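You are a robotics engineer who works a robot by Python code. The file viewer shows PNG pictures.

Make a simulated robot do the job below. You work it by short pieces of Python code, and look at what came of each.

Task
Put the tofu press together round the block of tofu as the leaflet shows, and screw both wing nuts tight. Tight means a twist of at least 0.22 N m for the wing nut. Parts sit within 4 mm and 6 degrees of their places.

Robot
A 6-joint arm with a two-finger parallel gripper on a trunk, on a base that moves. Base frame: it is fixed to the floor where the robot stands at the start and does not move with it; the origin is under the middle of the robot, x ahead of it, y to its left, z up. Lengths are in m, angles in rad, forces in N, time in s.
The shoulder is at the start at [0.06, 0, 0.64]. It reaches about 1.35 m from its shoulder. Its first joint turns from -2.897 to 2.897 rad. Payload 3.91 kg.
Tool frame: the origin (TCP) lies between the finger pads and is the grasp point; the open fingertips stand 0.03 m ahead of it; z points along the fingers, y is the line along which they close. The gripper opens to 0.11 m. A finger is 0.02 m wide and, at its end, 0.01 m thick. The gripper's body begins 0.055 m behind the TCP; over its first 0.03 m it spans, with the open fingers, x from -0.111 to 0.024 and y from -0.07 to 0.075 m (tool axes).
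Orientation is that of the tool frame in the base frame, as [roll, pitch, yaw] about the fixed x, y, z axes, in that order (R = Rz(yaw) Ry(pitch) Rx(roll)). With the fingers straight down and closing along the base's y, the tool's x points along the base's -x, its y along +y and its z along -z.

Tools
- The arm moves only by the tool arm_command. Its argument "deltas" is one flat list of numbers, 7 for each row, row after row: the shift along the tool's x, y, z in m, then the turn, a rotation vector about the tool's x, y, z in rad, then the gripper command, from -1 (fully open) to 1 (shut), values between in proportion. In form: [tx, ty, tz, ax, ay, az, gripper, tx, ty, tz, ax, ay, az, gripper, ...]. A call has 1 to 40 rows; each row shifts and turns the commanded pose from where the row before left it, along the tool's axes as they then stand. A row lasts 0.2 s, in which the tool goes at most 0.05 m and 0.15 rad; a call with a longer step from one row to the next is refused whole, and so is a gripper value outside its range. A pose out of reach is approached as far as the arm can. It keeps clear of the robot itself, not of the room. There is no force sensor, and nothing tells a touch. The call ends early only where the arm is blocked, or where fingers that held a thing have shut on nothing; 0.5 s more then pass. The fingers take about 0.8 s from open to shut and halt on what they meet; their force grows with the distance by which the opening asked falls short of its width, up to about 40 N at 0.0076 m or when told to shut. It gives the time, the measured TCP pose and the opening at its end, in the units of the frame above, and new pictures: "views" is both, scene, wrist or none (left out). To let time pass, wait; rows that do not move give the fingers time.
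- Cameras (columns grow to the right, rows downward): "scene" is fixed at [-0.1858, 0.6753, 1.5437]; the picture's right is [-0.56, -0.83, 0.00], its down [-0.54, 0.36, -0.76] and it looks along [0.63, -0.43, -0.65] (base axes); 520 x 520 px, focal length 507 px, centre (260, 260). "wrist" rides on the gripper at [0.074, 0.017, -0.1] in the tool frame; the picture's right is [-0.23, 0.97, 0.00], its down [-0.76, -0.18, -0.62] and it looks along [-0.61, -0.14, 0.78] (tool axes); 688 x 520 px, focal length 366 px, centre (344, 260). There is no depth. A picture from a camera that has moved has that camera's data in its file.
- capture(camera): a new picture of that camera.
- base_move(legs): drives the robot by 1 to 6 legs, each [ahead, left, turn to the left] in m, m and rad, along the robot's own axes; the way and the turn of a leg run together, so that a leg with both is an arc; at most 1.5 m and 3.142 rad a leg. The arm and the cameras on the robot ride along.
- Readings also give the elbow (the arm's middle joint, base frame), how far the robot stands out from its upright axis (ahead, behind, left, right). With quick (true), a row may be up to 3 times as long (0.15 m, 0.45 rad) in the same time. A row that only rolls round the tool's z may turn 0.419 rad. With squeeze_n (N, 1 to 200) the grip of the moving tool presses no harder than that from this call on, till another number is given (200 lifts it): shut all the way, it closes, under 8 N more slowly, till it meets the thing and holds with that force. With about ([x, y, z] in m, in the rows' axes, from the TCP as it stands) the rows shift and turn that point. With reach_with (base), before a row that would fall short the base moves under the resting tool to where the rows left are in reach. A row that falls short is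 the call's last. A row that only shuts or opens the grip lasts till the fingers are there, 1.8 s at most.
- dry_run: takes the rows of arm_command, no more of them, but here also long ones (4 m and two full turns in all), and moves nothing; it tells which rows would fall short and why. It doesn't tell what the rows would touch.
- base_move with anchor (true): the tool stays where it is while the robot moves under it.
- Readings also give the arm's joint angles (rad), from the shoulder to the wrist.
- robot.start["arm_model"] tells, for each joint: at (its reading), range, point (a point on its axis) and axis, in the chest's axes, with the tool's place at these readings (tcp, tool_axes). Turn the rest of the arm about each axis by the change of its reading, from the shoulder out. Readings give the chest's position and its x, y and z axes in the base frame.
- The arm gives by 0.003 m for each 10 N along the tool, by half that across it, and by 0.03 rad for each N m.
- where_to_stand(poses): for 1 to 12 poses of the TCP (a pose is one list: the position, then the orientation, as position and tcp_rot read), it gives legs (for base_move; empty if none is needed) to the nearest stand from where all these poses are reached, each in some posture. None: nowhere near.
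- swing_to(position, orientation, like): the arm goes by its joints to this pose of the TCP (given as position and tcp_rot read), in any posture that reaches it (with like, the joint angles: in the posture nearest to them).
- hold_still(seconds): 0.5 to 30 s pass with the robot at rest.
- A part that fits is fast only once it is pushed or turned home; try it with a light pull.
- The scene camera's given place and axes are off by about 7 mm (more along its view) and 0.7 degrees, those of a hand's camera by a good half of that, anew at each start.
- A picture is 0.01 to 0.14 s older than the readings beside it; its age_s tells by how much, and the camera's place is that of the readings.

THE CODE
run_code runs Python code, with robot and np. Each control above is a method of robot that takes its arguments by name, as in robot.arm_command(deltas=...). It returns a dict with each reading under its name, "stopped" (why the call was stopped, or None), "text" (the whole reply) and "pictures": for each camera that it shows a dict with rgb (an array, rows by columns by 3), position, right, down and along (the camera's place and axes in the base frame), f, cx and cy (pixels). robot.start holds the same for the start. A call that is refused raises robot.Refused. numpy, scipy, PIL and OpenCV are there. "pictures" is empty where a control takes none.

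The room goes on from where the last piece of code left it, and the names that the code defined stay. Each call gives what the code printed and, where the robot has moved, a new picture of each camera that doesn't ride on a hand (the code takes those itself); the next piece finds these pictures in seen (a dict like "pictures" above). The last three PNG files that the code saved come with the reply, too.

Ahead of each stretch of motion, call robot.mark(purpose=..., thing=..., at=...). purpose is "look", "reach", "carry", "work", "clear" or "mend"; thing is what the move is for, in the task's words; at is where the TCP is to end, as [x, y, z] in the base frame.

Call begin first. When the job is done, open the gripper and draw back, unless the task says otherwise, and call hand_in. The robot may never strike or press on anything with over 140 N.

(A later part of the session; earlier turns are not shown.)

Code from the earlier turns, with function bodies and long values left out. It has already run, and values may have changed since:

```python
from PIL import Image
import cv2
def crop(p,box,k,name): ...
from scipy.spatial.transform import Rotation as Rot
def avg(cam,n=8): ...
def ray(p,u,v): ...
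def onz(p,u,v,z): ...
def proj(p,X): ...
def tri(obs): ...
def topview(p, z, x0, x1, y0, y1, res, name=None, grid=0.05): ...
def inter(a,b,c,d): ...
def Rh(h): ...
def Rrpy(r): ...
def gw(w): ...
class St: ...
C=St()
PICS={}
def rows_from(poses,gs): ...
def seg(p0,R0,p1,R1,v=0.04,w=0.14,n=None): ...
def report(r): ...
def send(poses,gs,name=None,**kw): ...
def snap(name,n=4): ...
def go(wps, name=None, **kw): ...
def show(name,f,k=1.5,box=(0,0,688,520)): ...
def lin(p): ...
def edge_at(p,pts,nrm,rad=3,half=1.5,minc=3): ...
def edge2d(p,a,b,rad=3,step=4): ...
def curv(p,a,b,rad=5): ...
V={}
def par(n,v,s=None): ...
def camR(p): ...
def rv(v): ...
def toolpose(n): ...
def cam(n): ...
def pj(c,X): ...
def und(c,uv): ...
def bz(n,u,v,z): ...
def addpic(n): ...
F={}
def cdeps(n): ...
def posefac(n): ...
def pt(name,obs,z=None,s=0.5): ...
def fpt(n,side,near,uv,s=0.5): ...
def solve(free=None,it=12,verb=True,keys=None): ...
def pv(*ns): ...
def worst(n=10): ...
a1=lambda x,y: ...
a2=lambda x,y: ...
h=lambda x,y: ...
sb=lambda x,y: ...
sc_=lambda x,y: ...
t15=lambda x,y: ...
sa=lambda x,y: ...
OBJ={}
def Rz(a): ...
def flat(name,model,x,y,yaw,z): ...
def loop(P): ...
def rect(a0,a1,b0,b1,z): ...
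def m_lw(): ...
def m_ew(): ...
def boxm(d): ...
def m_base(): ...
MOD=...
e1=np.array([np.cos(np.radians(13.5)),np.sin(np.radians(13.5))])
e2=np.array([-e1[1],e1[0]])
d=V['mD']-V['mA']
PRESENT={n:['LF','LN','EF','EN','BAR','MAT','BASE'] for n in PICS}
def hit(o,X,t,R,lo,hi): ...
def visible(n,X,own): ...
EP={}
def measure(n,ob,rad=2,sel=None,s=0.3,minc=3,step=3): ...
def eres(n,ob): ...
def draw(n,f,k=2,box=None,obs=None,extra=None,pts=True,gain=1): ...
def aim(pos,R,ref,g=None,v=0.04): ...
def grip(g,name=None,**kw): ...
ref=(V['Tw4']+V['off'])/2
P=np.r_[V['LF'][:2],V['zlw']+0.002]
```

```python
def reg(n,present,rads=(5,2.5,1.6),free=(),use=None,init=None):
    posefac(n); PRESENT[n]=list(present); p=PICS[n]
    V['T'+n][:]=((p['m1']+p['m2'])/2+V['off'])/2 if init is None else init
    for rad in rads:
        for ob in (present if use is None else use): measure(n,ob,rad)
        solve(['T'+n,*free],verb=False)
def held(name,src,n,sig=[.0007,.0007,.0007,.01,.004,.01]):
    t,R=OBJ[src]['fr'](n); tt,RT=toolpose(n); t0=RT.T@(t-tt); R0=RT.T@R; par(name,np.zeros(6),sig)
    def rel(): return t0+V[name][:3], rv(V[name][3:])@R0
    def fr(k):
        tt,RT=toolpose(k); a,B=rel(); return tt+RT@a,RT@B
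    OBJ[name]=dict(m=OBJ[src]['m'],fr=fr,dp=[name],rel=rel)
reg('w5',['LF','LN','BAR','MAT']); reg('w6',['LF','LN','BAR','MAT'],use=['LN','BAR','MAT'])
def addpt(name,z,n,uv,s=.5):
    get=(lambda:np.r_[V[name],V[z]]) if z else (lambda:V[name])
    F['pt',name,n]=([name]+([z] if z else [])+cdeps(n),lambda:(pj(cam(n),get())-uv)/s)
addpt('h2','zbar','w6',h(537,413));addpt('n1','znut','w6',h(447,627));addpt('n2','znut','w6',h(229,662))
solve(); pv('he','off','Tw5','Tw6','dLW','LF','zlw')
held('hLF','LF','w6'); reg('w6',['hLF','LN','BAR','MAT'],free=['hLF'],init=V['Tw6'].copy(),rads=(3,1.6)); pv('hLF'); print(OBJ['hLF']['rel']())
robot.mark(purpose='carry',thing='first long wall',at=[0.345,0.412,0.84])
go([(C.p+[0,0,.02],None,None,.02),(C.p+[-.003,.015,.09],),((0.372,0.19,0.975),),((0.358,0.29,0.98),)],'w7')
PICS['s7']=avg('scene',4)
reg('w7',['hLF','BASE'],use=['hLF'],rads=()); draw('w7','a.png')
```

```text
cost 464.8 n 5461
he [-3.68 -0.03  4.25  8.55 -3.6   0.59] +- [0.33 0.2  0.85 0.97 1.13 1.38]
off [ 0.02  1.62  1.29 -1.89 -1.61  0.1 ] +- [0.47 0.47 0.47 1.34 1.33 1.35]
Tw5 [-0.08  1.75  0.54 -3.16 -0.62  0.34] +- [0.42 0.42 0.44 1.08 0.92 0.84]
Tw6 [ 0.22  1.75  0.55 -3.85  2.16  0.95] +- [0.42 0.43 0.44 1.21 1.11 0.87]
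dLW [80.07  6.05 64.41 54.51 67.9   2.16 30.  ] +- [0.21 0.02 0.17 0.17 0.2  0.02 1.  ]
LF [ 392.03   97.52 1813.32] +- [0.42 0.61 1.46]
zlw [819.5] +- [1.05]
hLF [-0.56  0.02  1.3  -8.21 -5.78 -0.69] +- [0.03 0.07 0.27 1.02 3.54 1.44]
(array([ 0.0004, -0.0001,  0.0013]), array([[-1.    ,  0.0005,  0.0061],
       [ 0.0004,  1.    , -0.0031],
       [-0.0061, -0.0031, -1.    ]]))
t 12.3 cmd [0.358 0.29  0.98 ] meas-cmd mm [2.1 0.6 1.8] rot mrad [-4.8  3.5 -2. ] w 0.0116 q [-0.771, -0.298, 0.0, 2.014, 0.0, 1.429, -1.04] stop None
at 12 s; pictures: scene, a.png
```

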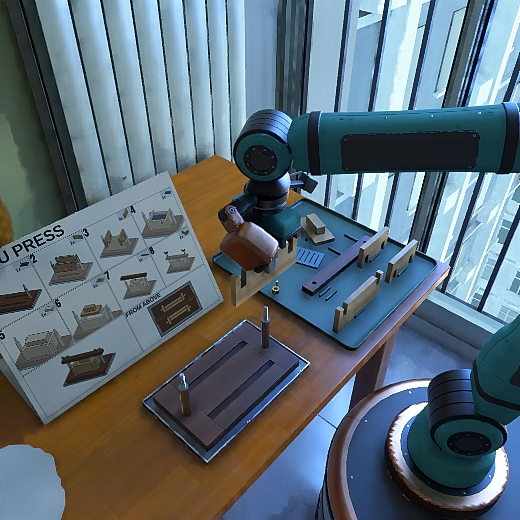

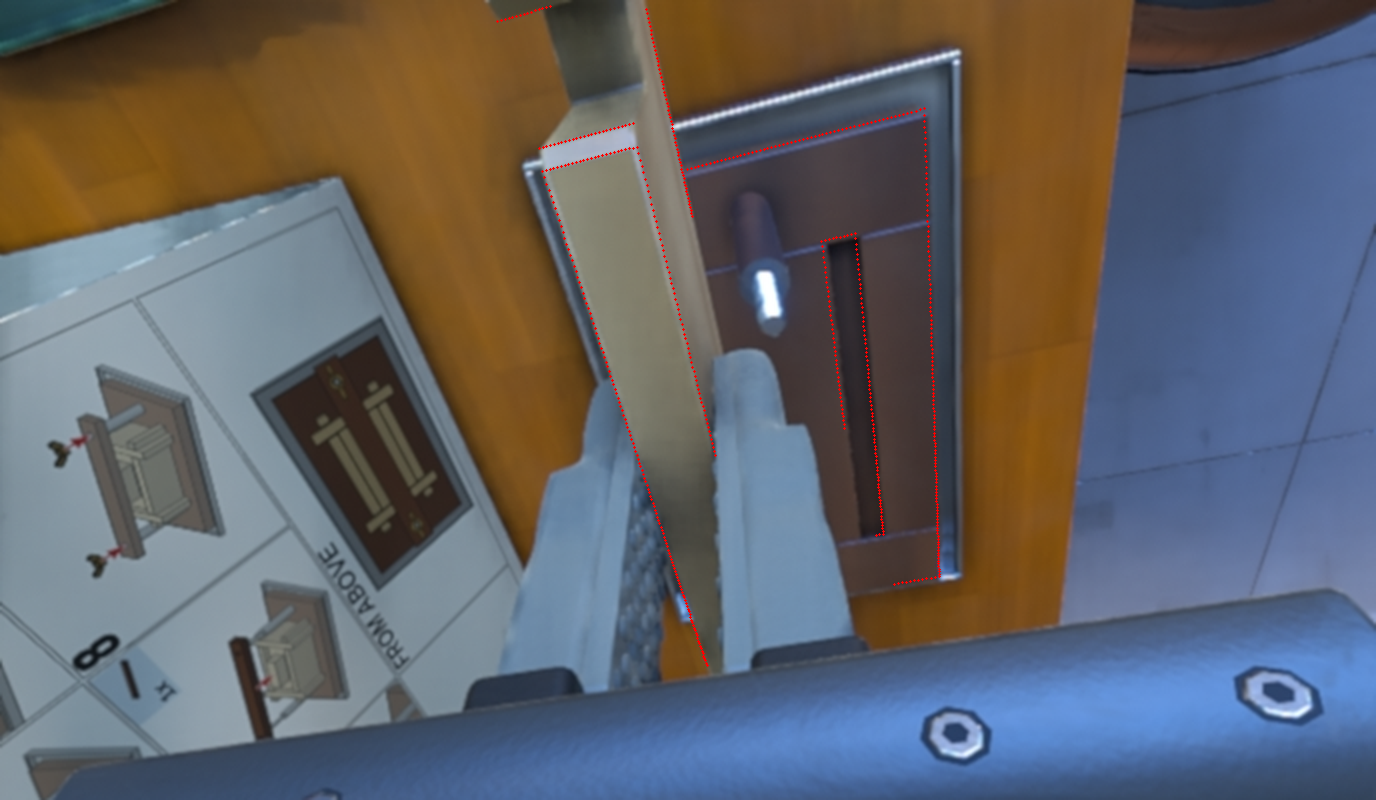

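```python
def toolpose(n):
    n='w'+n[1:]; p=PICS[n]; d=V['T'+n]; return p['cp']+d[:3], rv(d[3:])@p['cR']
def cdeps(n): return (['sc','si']+([] if n=='s0' else ['Tw'+n[1:]])) if n[0]=='s' else ['he','wi','T'+n]
F.pop(('e','w6','hLF'))
reg('w7',['hLF','BASE'],free=['hLF','BASE','zb','dB'],rads=(4,2.5,1.6))
PRESENT['s7']=['hLF']; PICS['s7']['mask']=[(215,150,283,274),(215,150,305,240),(262,230,282,270)]
measure('s7','hLF',1.5); solve(); measure('s7','hLF',1.3); solve()
pv('he','sc','off','Tw7','BASE','zb','dB','hLF'); eres('w7','BASE'); eres('s0','BASE'); eres('w7','hLF')
def tri2(obs):
    A=np.zeros((3,3));b=np.zeros(3)
    for n,uv in obs.items():
        c=cam(n); d=c[1]@np.append(und(c,uv),1); d/=np.linalg.norm(d);M=np.eye(3)-np.outer(d,d);A+=M;b+=M@c[0]
    X=np.linalg.solve(A,b); return X,[np.round(pj(cam(n),X)-uv,1) for n,uv in obs.items()]
def inb(X):
    t,R=OBJ['BASE']['fr'](); return (np.array(X)-t)@R
def fromb(X):
    t,R=OBJ['BASE']['fr'](); return t+np.array(X)@R.T
X,e=tri2(dict(w7=h(772,326),s0=sa(680,87))); print(X,e,inb(X))
X,e=tri2(dict(w7=h(764,279),s0=sa(679,148))); print(X,e,inb(X))
draw('w7','a.png',4,(320,10,500,310)); draw('s7','b.png',6,(200,190,340,350))
```

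```text
cost 587.2 n 5893
cost 560.1 n 5895
he [-3.71 -0.1   3.83  8.63 -2.22 -0.31] +- [0.28 0.18 0.6  0.95 1.08 1.29]
sc [-0.15 -2.03 -5.23 -5.98  2.8   1.33] +- [1.84 1.67 2.24 1.55 1.49 1.49]
off [ 0.19  1.44  1.39 -2.17 -1.31  0.19] +- [0.44 0.44 0.44 1.25 1.25 1.27]
Tw7 [ 1.27  1.18  2.05 -8.07  1.81  2.01] +- [0.55 0.55 0.57 1.31 1.55 1.29]
BASE [ 311.21  401.66 1815.5 ] +- [0.68 0.81 1.85]
zb [776.22] +- [1.09]
dB [119.83  69.82  81.99  28.4   41.68] +- [0.31 0.24 0.23 0.17 0.19]
hLF [-0.26  0.2   0.07 -7.76 -4.71 -2.15] +- [0.29 0.12 0.56 1.4  3.16 1.8 ]
w7 BASE {1: (8, 0.32, 0.09), 2: (77, -0.21, 0.35), 3: (40, -0.12, 0.06), 4: (31, -0.1, 0.2), 5: (1, -0.38, 0.0), 6: (50, 0.04, 0.21), 7: (5, 0.26, 0.07)}
s0 BASE {0: (7, 0.68, 0.44), 1: (24, -0.07, 0.09), 2: (42, 0.12, 0.08), 4: (28, 0.02, 0.05), 5: (2, -0.64, 0.01), 6: (28, 0.1, 0.14), 7: (2, -0.33, 0.01), 8: (27, -0.06, 0.28), 10: (26, 0.18, 0.1), 11: (2, -0.32, 0.0)}
w7 hLF {0: (76, -0.21, 0.46), 3: (16, -0.11, 0.07), 6: (15, 0.13, 0.15), 7: (8, 0.0, 0.1), 12: (38, 0.12, 0.25), 13: (38, -0.09, 0.18)}
[0.3357 0.3042 0.8816] [array([ 0.3, -0.3]), array([-0.1, -0. ])] [-0.1005 -0.0001  0.1054]
[0.3359 0.3033 0.8486] [array([-0.4,  0.4]), array([0.2, 0. ])] [-0.1014 -0.0001  0.0724]
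at 12 s; pictures: a.png, b.png
```

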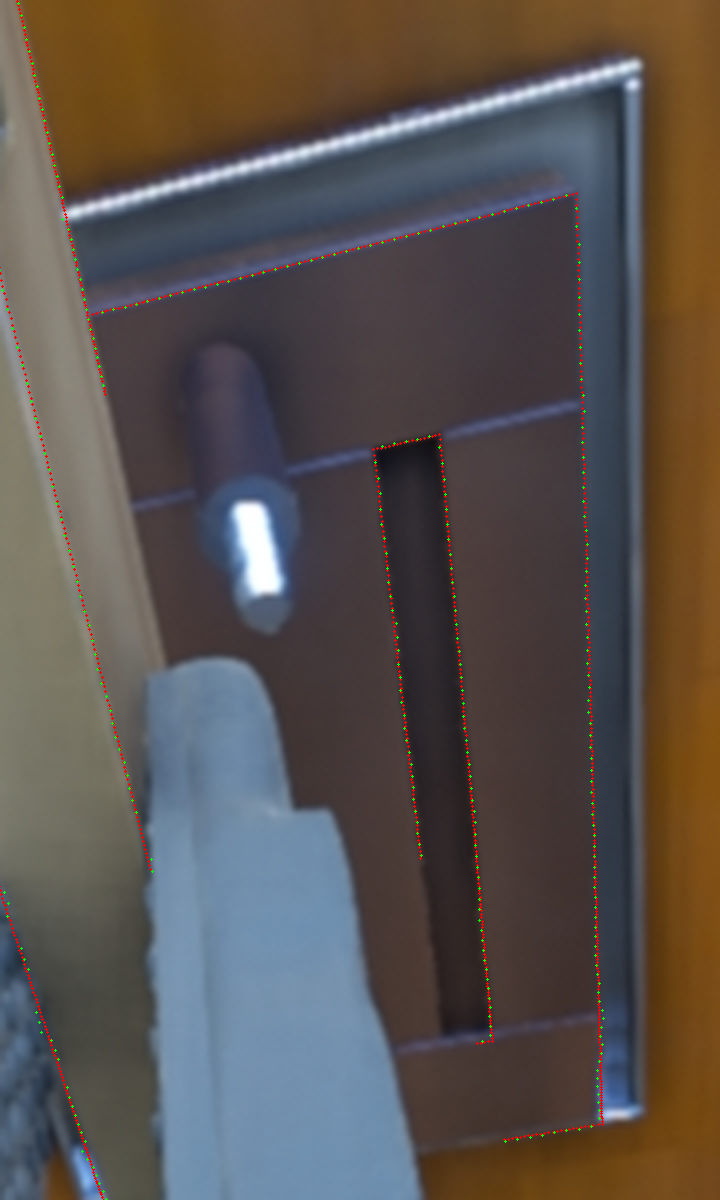

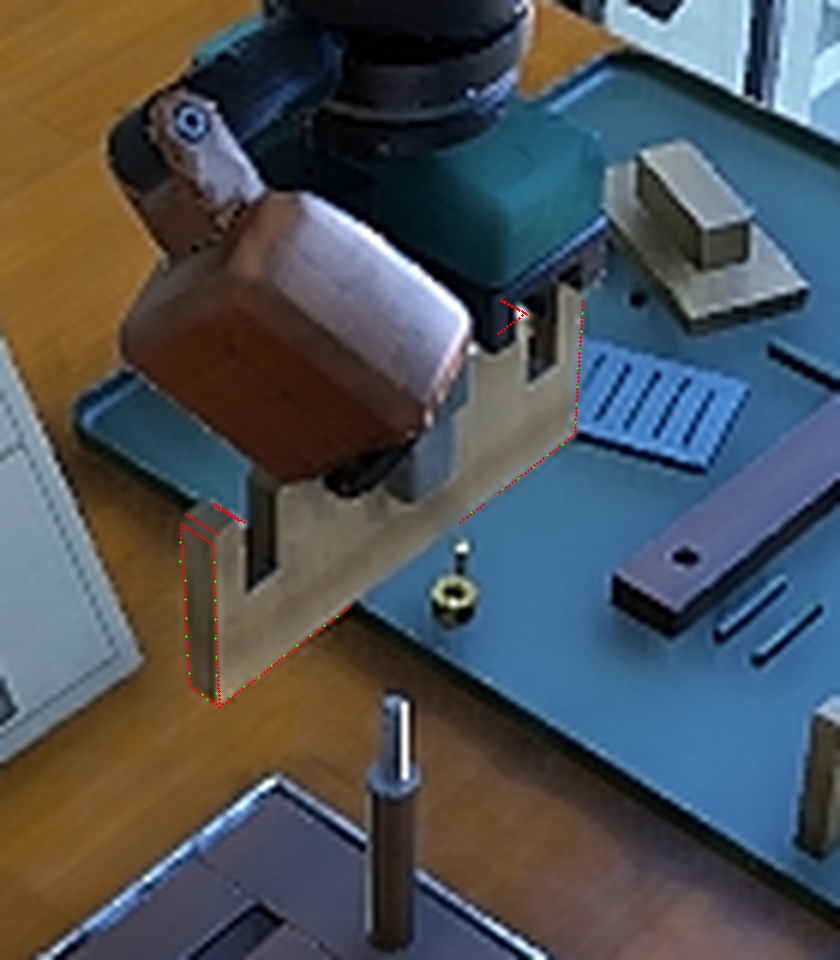

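```python
def tool_for(hn,pos_b,yaw_b=0,tilt=None):
    t,R=OBJ['BASE']['fr'](); Ro=R@Rz(np.radians(yaw_b)); to=t+R@np.array(pos_b); a,B=OBJ[hn]['rel']()
    if tilt is not None: Ro=Ro@rv(np.array(tilt,float))
    RT=Ro@B.T; return to-RT@a,RT
def where(hn,n,loc=(0,0,0),yaw_b=0):
    t,R=OBJ[hn]['fr'](n); Rb=OBJ['BASE']['fr']()[1]
    print(hn,'in base mm',np.round(inb(t+R@np.array(loc))*1e3,2),'rot mrad',np.round(Rot.from_matrix(Rb.T@R@Rz(-np.radians(yaw_b))).as_rotvec()*1e3,1))
ref=(V['Tw7']+V['Tw6']+V['off'])/3; HL=0.0648
go([aim(*tool_for('hLF',(-.045,-.035,.17)),ref),aim(*tool_for('hLF',(-.005,-.035,.105)),ref),aim(*tool_for('hLF',(0,-.035,HL+.005)),ref,v=.018)],'w8')
PICS['s8']=avg('scene',4)
reg('w8',['hLF','BASE'],rads=(5,2.5,1.6)); pv('Tw8'); where('hLF','w8',(0,0,-HL))
PRESENT['s8']=['hLF','BASE']; draw('w8','a.png'); draw('s8','b.png',6,(130,260,320,440))
```

```text
t 14.7 cmd [0.3445 0.4094 0.8447] meas-cmd mm [ 1.3  0.8 -1.1] rot mrad [-1.3 -3.3  1. ] w 0.0115 q [-0.967, -0.11, 0.0, 2.108, -0.009, 1.138, -0.841] stop None
Tw8 [-0.4   1.6  -0.07  0.52 -7.78 -1.21] +- [0.13 0.29 0.11 1.22 1.19 0.68]
hLF in base mm [  0.63 -34.78   3.6 ] rot mrad [-9.7 -2.8 -2.1]
at 15 s; pictures: scene, a.png, b.png
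```

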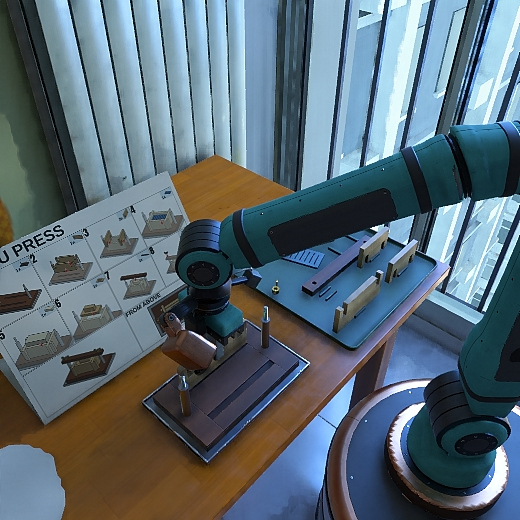

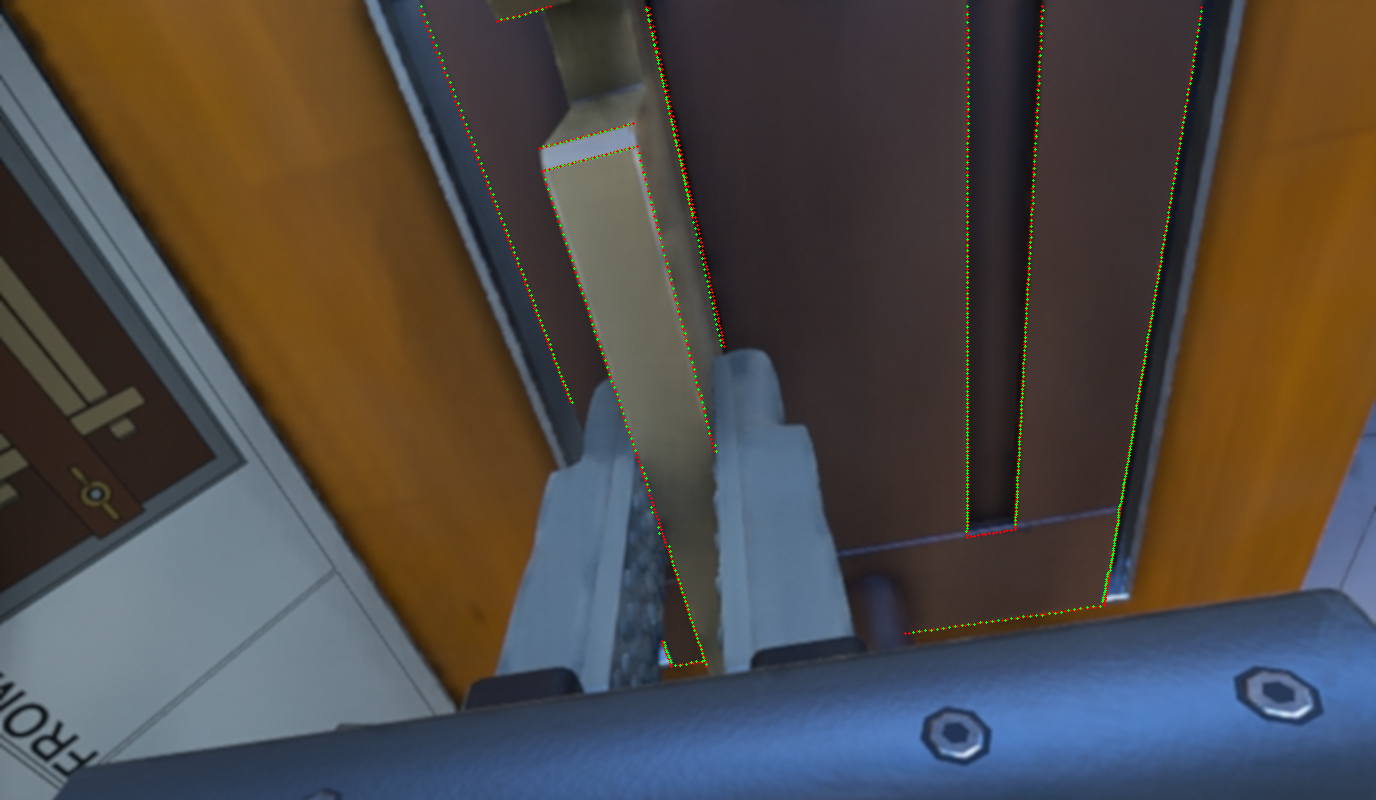

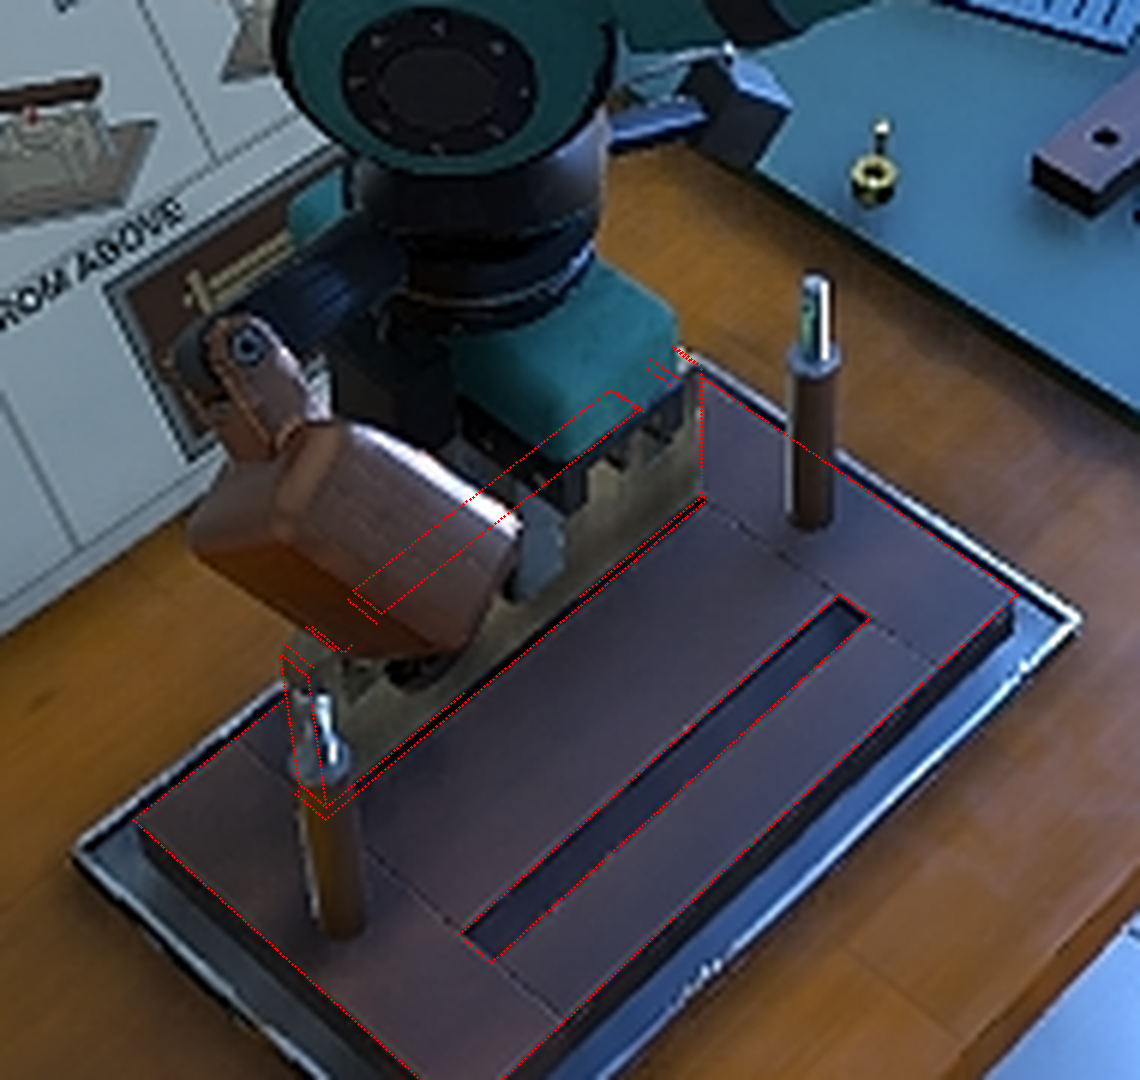

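```python
def refit(n,obs,rad=1.6):
    for ob in obs: measure(n,ob,rad)
measure('w8','BASE',1.6,sel=[0,1,2,4,5,6]); solve(); pv('he','Tw8','BASE','zb','dB','hLF'); where('hLF','w8',(0,0,-HL))
go([aim(*tool_for('hLF',(0,-.035,HL+.002)),'w8'),aim(*tool_for('hLF',(0,-.035,HL-.006)),'w8',v=.003)],'w9')
reg('w9',['hLF','BASE'],rads=(5,2.5,1.6),init=V['Tw8'].copy()); pv('Tw9'); where('hLF','w9',(0,0,-HL)); eres('w9','hLF')
PICS['s9']=avg('scene',4);PRESENT['s9']=['hLF','BASE']; draw('w9','a.png'); draw('s9','b.png',6,(160,300,290,420),obs=[])
```

```text
cost 602.0 n 6588
he [-3.71 -0.04  3.83  8.94 -2.09  0.07] +- [0.28 0.17 0.58 0.92 1.01 1.18]
Tw8 [ 0.27  1.66  0.16 -1.51 -3.23  0.18] +- [0.51 0.53 0.52 1.35 1.43 1.21]
BASE [ 311.32  401.4  1815.  ] +- [0.5  0.65 1.5 ]
zb [776.6] +- [0.9]
dB [119.76  69.72  81.8   28.26  41.59] +- [0.27 0.22 0.19 0.12 0.15]
hLF [-0.2   0.23  0.04 -7.74 -5.05 -1.99] +- [0.28 0.11 0.55 1.17 3.07 1.54]
hLF in base mm [  0.72 -35.04   3.46] rot mrad [-4.8 -2.2 -0.4]
t 15.8 cmd [0.3449 0.4089 0.8353] meas-cmd mm [ 1.   2.3 -0.5] rot mrad [-6.   0.1 -3.5] w 0.0115 q [-0.965, -0.103, 0.0, 2.117, -0.007, 1.131, -0.845] stop None
Tw9 [-0.27  3.    1.3  -4.07 -1.5  -1.21] +- [0.13 0.23 0.11 1.31 1.31 0.75]
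hLF in base mm [  1.3  -34.66  -4.86] rot mrad [ 2.3  2.1 -1.4]
w9 hLF {0: (74, -0.02, 0.41), 3: (16, -0.07, 0.1), 6: (16, 0.09, 0.18), 7: (8, 0.16, 0.22), 12: (39, -0.01, 0.32), 13: (39, 0.35, 0.13)}
at 16 s; pictures: scene, a.png, b.png
```

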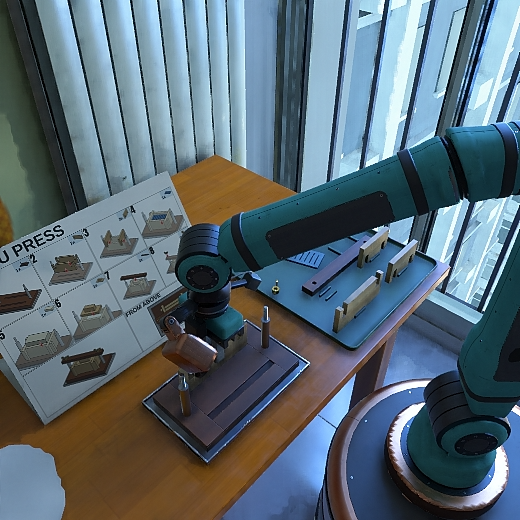

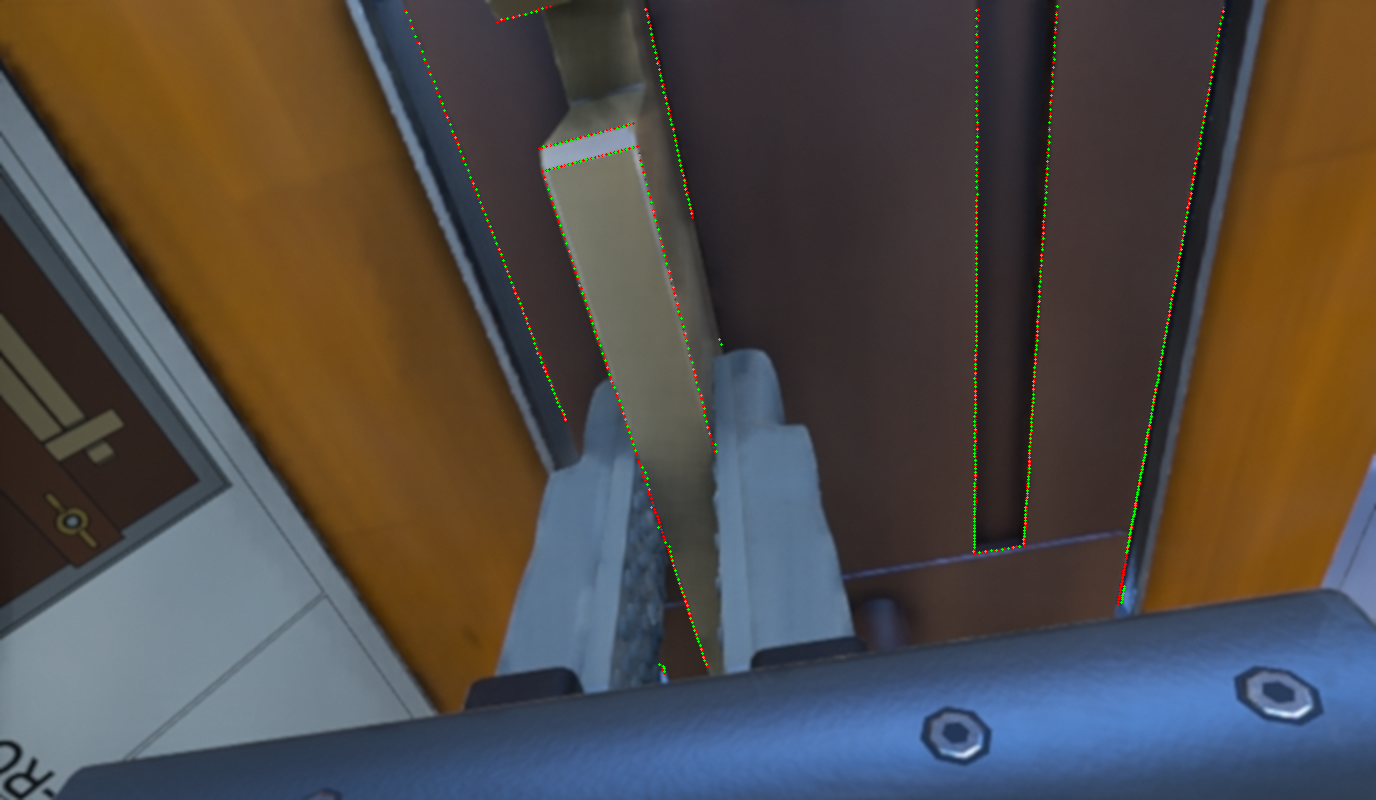

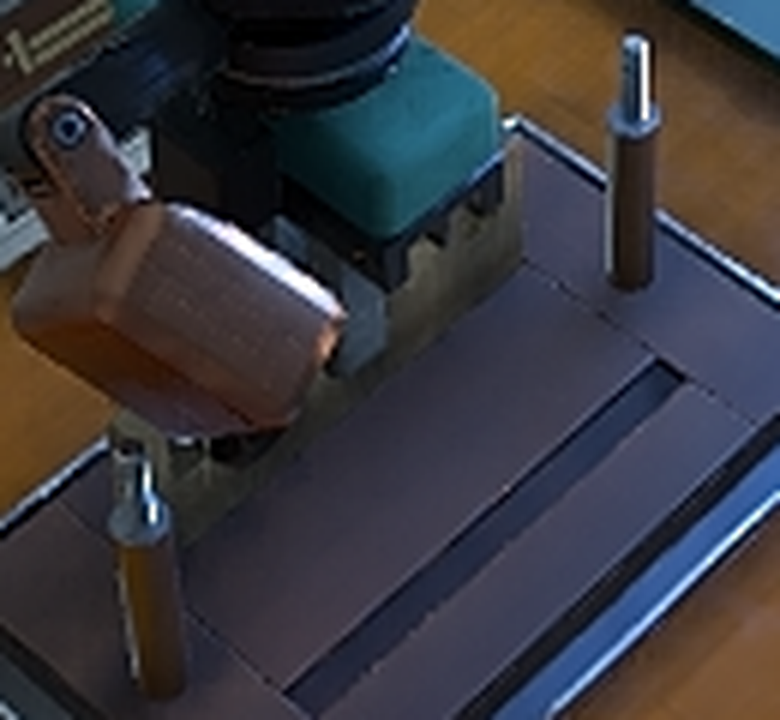

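```python
robot.mark(purpose='work',thing='first long wall',at=list(map(float,C.p)))
p9=C.p.copy()
go([(C.p+[0,0,-.004],None,None,.002)],'w10')
reg('w10',['hLF','BASE'],rads=(5,2.5,1.6),init=V['Tw9']+[0,0,.003,0,0,0]); pv('Tw10'); where('hLF','w10',(0,0,-HL)); eres('w10','hLF');eres('w10','BASE')
def flow(n1,n2,box):
    a,b=[cv2.cvtColor(PICS[n]['rgb'],cv2.COLOR_RGB2GRAY).astype(np.float32)[box[1]:box[3],box[0]:box[2]] for n in (n1,n2)]
    M=np.eye(2,3,dtype=np.float32)
    try: cc,M=cv2.findTransformECC(a,b,M,cv2.MOTION_TRANSLATION)
    except Exception as e: return None
    return np.round(M[:,2],2)
print(flow('w9','w10',(260,40,330,100)),flow('w9','w10',(5,190,120,300)),flow('w8','w9',(5,190,120,300)))
```

```text
t 16.5 cmd [0.3449 0.4089 0.8313] meas-cmd mm [1.4 2.1 3.2] rot mrad [ 3.2 -4.  -2.5] w 0.0115 q [-0.965, -0.103, 0.0, 2.121, -0.003, 1.122, -0.845] stop None
Tw10 [-0.65  3.34  4.56  2.95 -1.85 -1.98] +- [0.14 0.24 0.11 1.31 1.33 0.76]
hLF in base mm [  2.16 -34.5   -5.6 ] rot mrad [ 0.3 -4.7 -2.2]
w10 hLF {0: (74, -0.01, 0.42), 3: (16, -0.07, 0.1), 6: (16, 0.08, 0.12), 7: (8, 0.15, 0.21), 12: (39, -0.0, 0.31), 13: (39, 0.68, 0.16)}
w10 BASE {0: (76, -0.07, 0.26), 2: (149, 0.02, 0.37), 4: (109, 0.21, 0.19), 5: (8, -0.09, 0.04), 6: (109, 0.08, 0.13)}
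[-0.06 -0.09] [-1.2  -0.13] [-4.92 10.15]
at 17 s; pictures: scene
```

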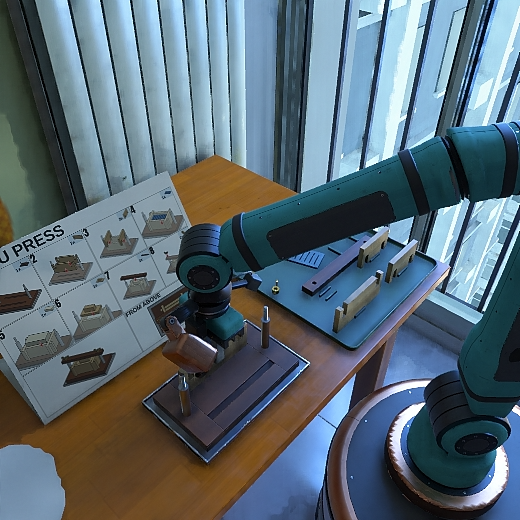

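```python
go([(p9+[0,0,.003],None,None,.004)],'w11')
reg('w11',['hLF','BASE'],rads=(5,2.5,1.6),init=V['Tw9'].copy()); pv('Tw11'); where('hLF','w11',(0,0,-HL)); eres('w11','hLF');eres('w11','BASE')
print(flow('w9','w11',(260,40,330,100)),flow('w9','w11',(5,190,120,300)),flow('w9','w11',(470,240,540,290)),flow('w9','w10',(470,240,540,290)),flow('w9','w8',(470,240,540,290)))
```

```text
t 17.4 cmd [0.3449 0.4089 0.8383] meas-cmd mm [ 1.5  2.4 -0.8] rot mrad [-6.7 -1.2 -2.5] w 0.0115 q [-0.965, -0.103, 0.0, 2.112, -0.009, 1.138, -0.841] stop None
Tw11 [-0.25  3.12  1.14 -3.58 -1.74 -1.33] +- [0.14 0.23 0.11 1.3  1.35 0.74]
hLF in base mm [  1.43 -34.73  -2.02] rot mrad [ 1.9  1.6 -1.5]
w11 hLF {0: (75, -0.03, 0.44), 3: (16, -0.09, 0.11), 6: (16, 0.08, 0.17), 7: (8, 0.16, 0.11), 12: (39, -0.05, 0.31), 13: (39, 0.3, 0.08)}
w11 BASE {0: (77, -0.05, 0.2), 2: (150, 0.12, 0.16), 4: (107, 0.32, 0.17), 5: (8, -0.06, 0.04), 6: (107, 0.12, 0.13)}
[-0.02 -0.1 ] [ 2.87 -3.52] [-1.62 -3.45] [ 0.18 -0.65] [ -3.98 -11.12]
at 17 s; pictures: scene
```

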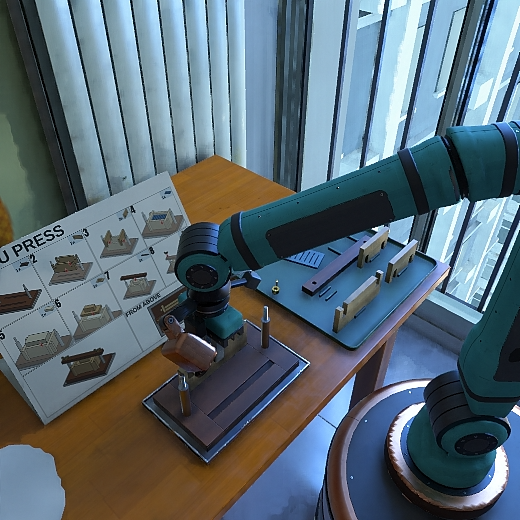

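```python
pz=p9-np.r_[e2,0]*0.001
go([(pz+[0,0,-.006],None,None,.003),(pz+[0,0,-.006],),(pz+[0,0,-.0005],None,None,.006)])
robot.mark(purpose='clear',thing='first long wall',at=[0.345,0.39,0.93])
grip(gw(.035))
go([(C.p+[0,0,.04],None,None,.03),((0.345,0.385,0.93),),((0.34,0.33,0.945),)],'w12')
PICS['s12']=avg('scene',4)
def inbase(name,model,a,b,z,yaw=0,sig=[.001,.001,.001,.01,.003,.005]):
    par(name,[a,b,z,0,0,0],sig)
    def fr(n=None):
        t,R=OBJ['BASE']['fr'](); return t+R@V[name][:3],R@rv(V[name][3:])@Rz(np.radians(yaw))
    OBJ[name]=dict(m=model,fr=fr,dp=[name,'BASE','zb'])
inbase('W1','lw',0,-.035,.0598)
reg('w12',['W1','BASE'],free=['W1']); pv('Tw12','W1'); draw('w12','a.png')
```

```text
t 18.9 cmd [0.3452 0.4079 0.8348] meas-cmd mm [ 1.1  1.7 -1.7] rot mrad [-4.1  0.5  0.5] w 0.0115 q [-0.963, -0.103, 0.0, 2.119, -0.003, 1.129, -0.85] stop None
t 19.4 cmd [0.3452 0.4079 0.8348] meas-cmd mm [ 0.9  2.8 -0.7] rot mrad [-5.5  2.2  0.5] w 0.0354 q [-0.965, -0.103, 0.0, 2.119, -0.003, 1.129, -0.846] stop None
t 21.2 cmd [0.34  0.33  0.945] meas-cmd mm [3.  2.  0.4] rot mrad [-1.4  2.2  0.5] w 0.0354 q [-0.867, -0.264, 0.0, 2.053, -0.002, 1.356, -0.946] stop None
Tw12 [ 0.63  1.17  1.56 -5.73  1.38  0.74] +- [0.25 0.16 0.21 1.01 1.38 0.71]
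W1 [ -0.82 -35.12  58.54   0.03  -1.02  -1.33] +- [0.11 0.12 0.25 2.   1.39 1.03]
at 21 s; pictures: scene, a.png
```

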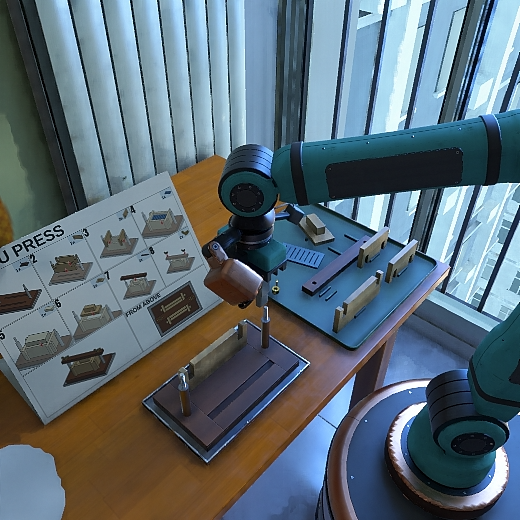

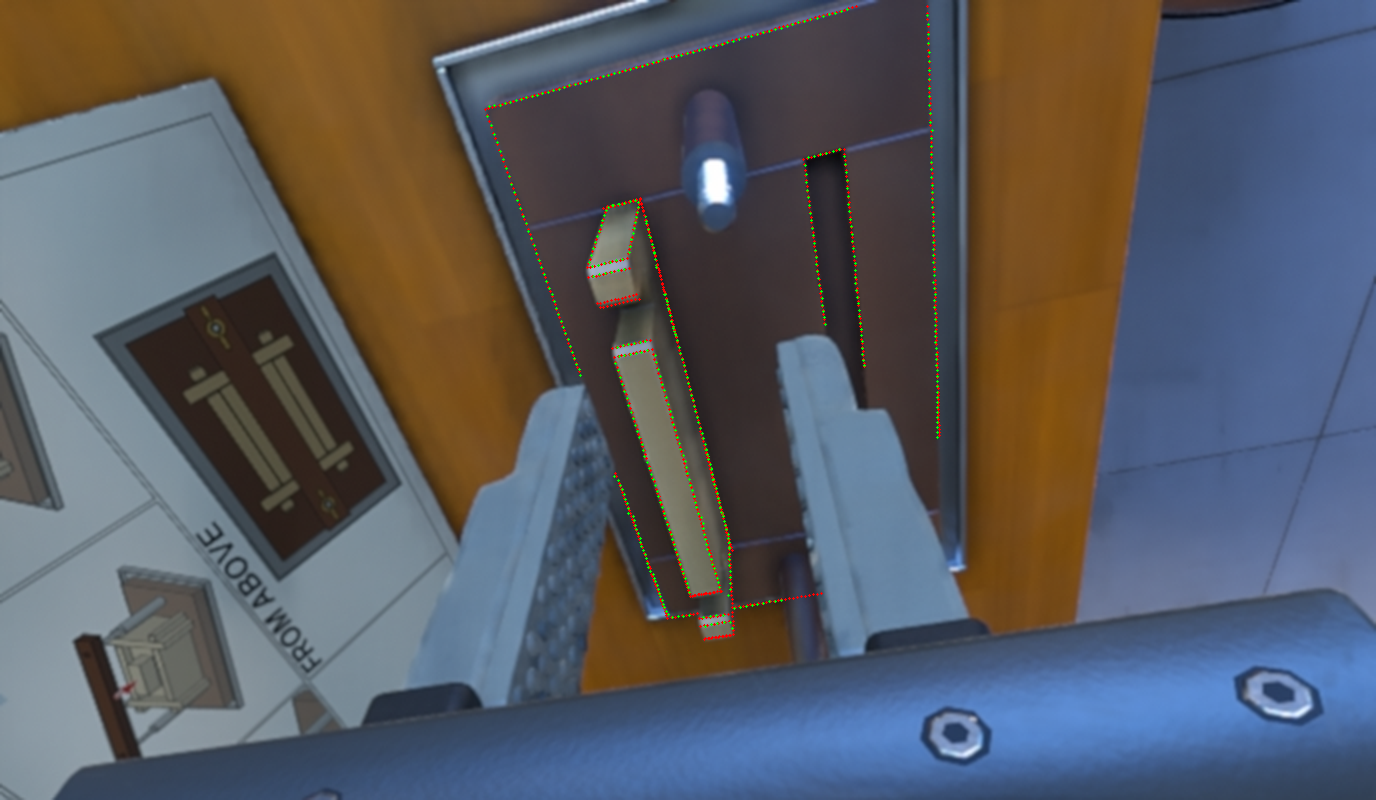

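```python
def m_base():
    L,B,gl,gi,go_=V['dB']; return np.array(rect(-L,L,-B,B,0)+rect(-gl,gl,gi,go_,0)+rect(-gl,gl,-go_,-gi,0)),[((-L,-B,-.02),(L,B,0))]+[((s*.1-r,-r,0),(s*.1+r,r,hh)) for s in (-1,1) for r,hh in ((.008,.073),(.0045,.106))]
MOD['base']=(m_base,['dB'])
for k in list(F):
    if k[1] in ('w9','w10','w11'): F.pop(k)
refit('w12',['W1','BASE'],2); solve(); refit('w12',['W1','BASE']); solve(); pv('he','off','Tw12','W1','BASE','zb','dB','LN','dLW','zlw')
ref=(V['Tw5']+V['off'])/2
P=np.r_[V['LN'][:2],V['zlw']+0.002]; hd=np.degrees(V['LN'][2])+180
robot.mark(purpose='reach',thing='second long wall',at=list(map(float,P)))
go([((0.326,0.17,0.935),),aim(P+[0,.012,.075],hd,ref),aim(P+[0,0,.04],hd,ref),aim(P,hd,ref,None,0.02)],'w13')
reg('w13',['LN','BAR','MAT']); pv('Tw13'); draw('w13','a.png')
tt,RT=toolpose('w13'); print(RT.T@(OBJ['LN']['fr']()[0]-tt))
```

```text
cost 680.9 n 7080
cost 673.4 n 7077
he [-3.77 -0.    3.79  8.88 -1.69  0.47] +- [0.28 0.17 0.58 0.89 0.98 1.15]
off [ 0.5   1.46  1.09 -1.98 -1.05  0.11] +- [0.39 0.39 0.39 1.12 1.12 1.13]
Tw12 [ 0.93  0.85  1.1  -3.31  1.68  1.01] +- [0.45 0.44 0.46 1.29 1.47 1.12]
W1 [ -1.32 -34.97  58.78   0.33   2.27  -4.29] +- [0.26 0.15 0.48 3.04 2.32 1.27]
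BASE [ 311.62  401.32 1814.43] +- [0.45 0.58 1.39]
zb [776.95] +- [0.84]
dB [119.69  69.46  81.92  28.18  41.44] +- [0.25 0.17 0.18 0.08 0.11]
LN [ 319.53   78.95 1814.21] +- [0.38 0.43 1.24]
dLW [79.87  6.03 64.3  54.36 67.62  2.15 30.  ] +- [0.13 0.01 0.14 0.09 0.11 0.02 1.  ]
zlw [819.91] +- [0.69]
t 24.6 cmd [0.3192 0.0775 0.8211] meas-cmd mm [ 0.5  1.5 -2.2] rot mrad [-4.7 -3.  -0.7] w 0.0354 q [-0.3, -0.525, 0.0, 2.459, -0.005, 1.204, -1.511] stop None
Tw13 [ 1.03  1.43 -1.18 -6.34 -3.68  0.57] +- [0.03 0.02 0.1  0.78 0.56 0.45]
[-0.0002  0.0007  0.    ]
at 25 s; pictures: scene, a.png
```

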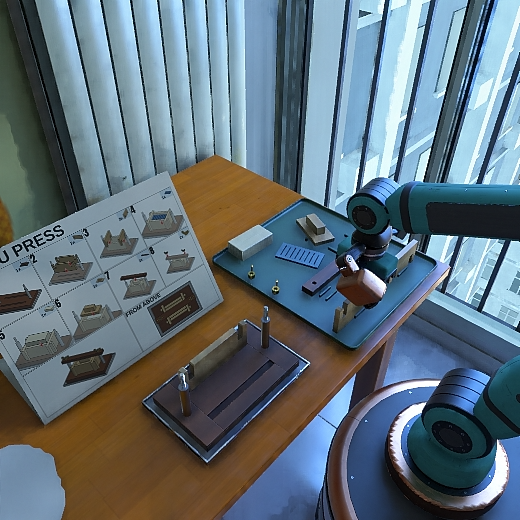

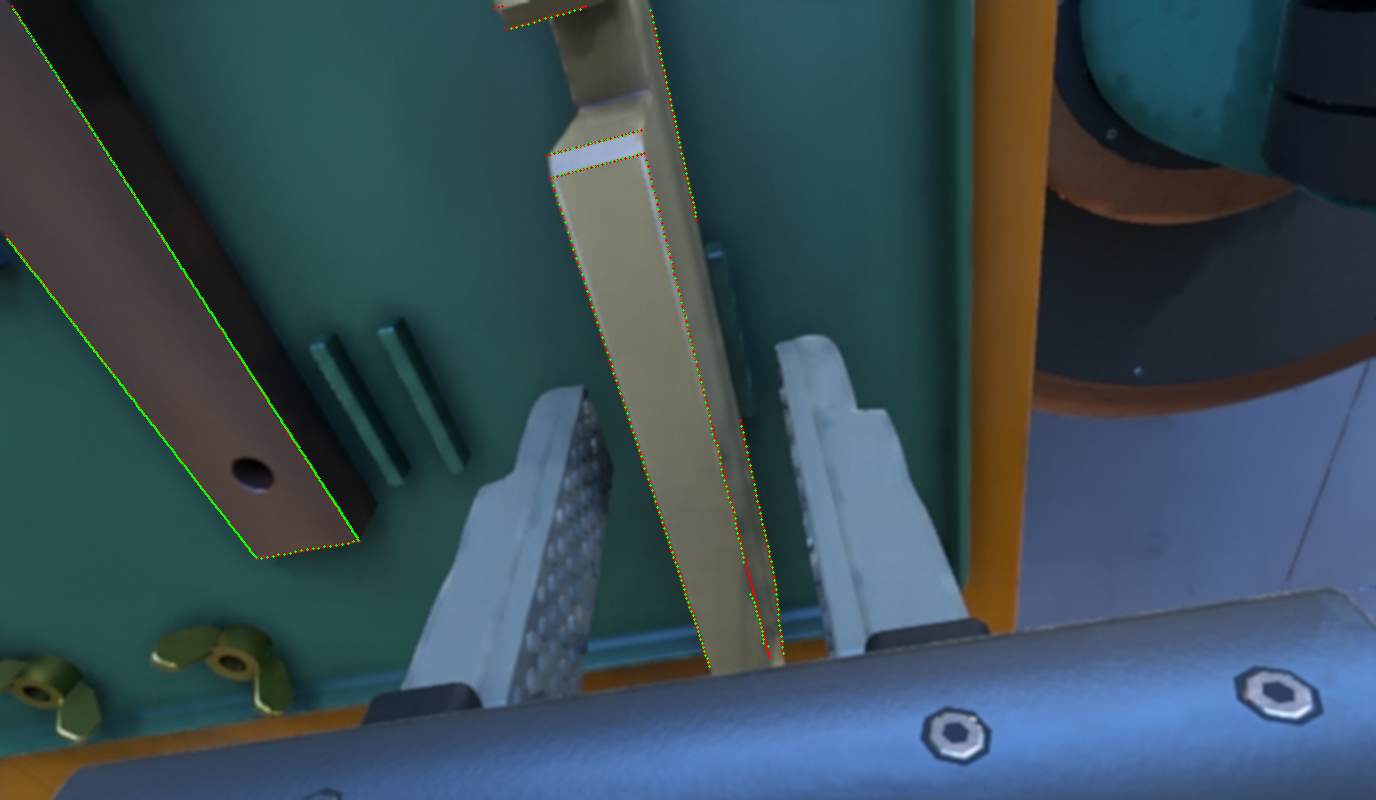

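```python
addpt('h2','zbar','w13',h(252.5,474.5));addpt('n1','znut','w13',h(233,662));addpt('n2','znut','w13',h(36,691)); solve()
grip(1,'w14')
reg('w14',['LN','BAR'],use=['BAR'],init=V['Tw13'].copy(),rads=(3,1.6))
held('hLN','LN','w13')
robot.mark(purpose='carry',thing='second long wall',at=list(map(float,fromb((0,.035,.06)))))
ref=(V['Tw8']+V['Tw9'])/2
go([(C.p+[0,0,.02],None,None,.02),(C.p+[-.003,.015,.09],),((0.305,0.18,0.965),),aim(*tool_for('hLN',(-.06,.035,.18)),ref),aim(*tool_for('hLN',(-.008,.035,.11)),ref),aim(*tool_for('hLN',(-.0005,.035,HL+.006)),ref,v=.02)],'w15')
reg('w15',['hLN','W1','BASE'],free=['hLN']); pv('Tw15','hLN'); where('hLN','w15',(0,0,-HL)); print(OBJ['hLN']['rel'](),OBJ['hLF']['rel']())
PICS['s15']=avg('scene',4);PRESENT['s15']=['hLN','W1','BASE']; draw('w15','a.png'); draw('s15','b.png',6,(150,290,320,450))
```

```text
cost 726.5 n 7909
t 26.0 cmd [0.3192 0.0775 0.8211] meas-cmd mm [ 0.2  1.6 -2.3] rot mrad [-5.  -1.8  1.3] w 0.0113 q [-0.3, -0.524, 0.0, 2.459, -0.003, 1.206, -1.511] stop None
t 29.9 cmd [0.2784 0.3898 0.8471] meas-cmd mm [ 2.6  0.5 -2. ] rot mrad [-1.9 -0.1 -0.5] w 0.0113 q [-1.059, -0.195, 0.0, 2.187, -0.003, 1.154, -0.752] stop None
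Tw15 [ 1.79  1.02 -2.32 -0.94 -0.8   1.39] +- [0.07 0.06 0.06 0.92 0.8  0.76]
hLN [-0.33 -0.66  0.36 -3.59 -0.89 -0.  ] +- [0.02 0.06 0.25 1.01 3.59 1.42]
hLN in base mm [-1.92 33.32  2.79] rot mrad [ 4.7 -2.8  2. ]
(array([-0.0005,  0.    ,  0.0005]), array([[-1.    , -0.0011,  0.0051],
       [-0.0011,  1.    , -0.006 ],
       [-0.0051, -0.006 , -1.    ]])) (array([ 0.0008,  0.0002, -0.0002]), array([[-1.    ,  0.0013,  0.004 ],
       [ 0.0013,  1.    , -0.0019],
       [-0.004 , -0.0018, -1.    ]]))
at 30 s; pictures: scene, a.png, b.png
```

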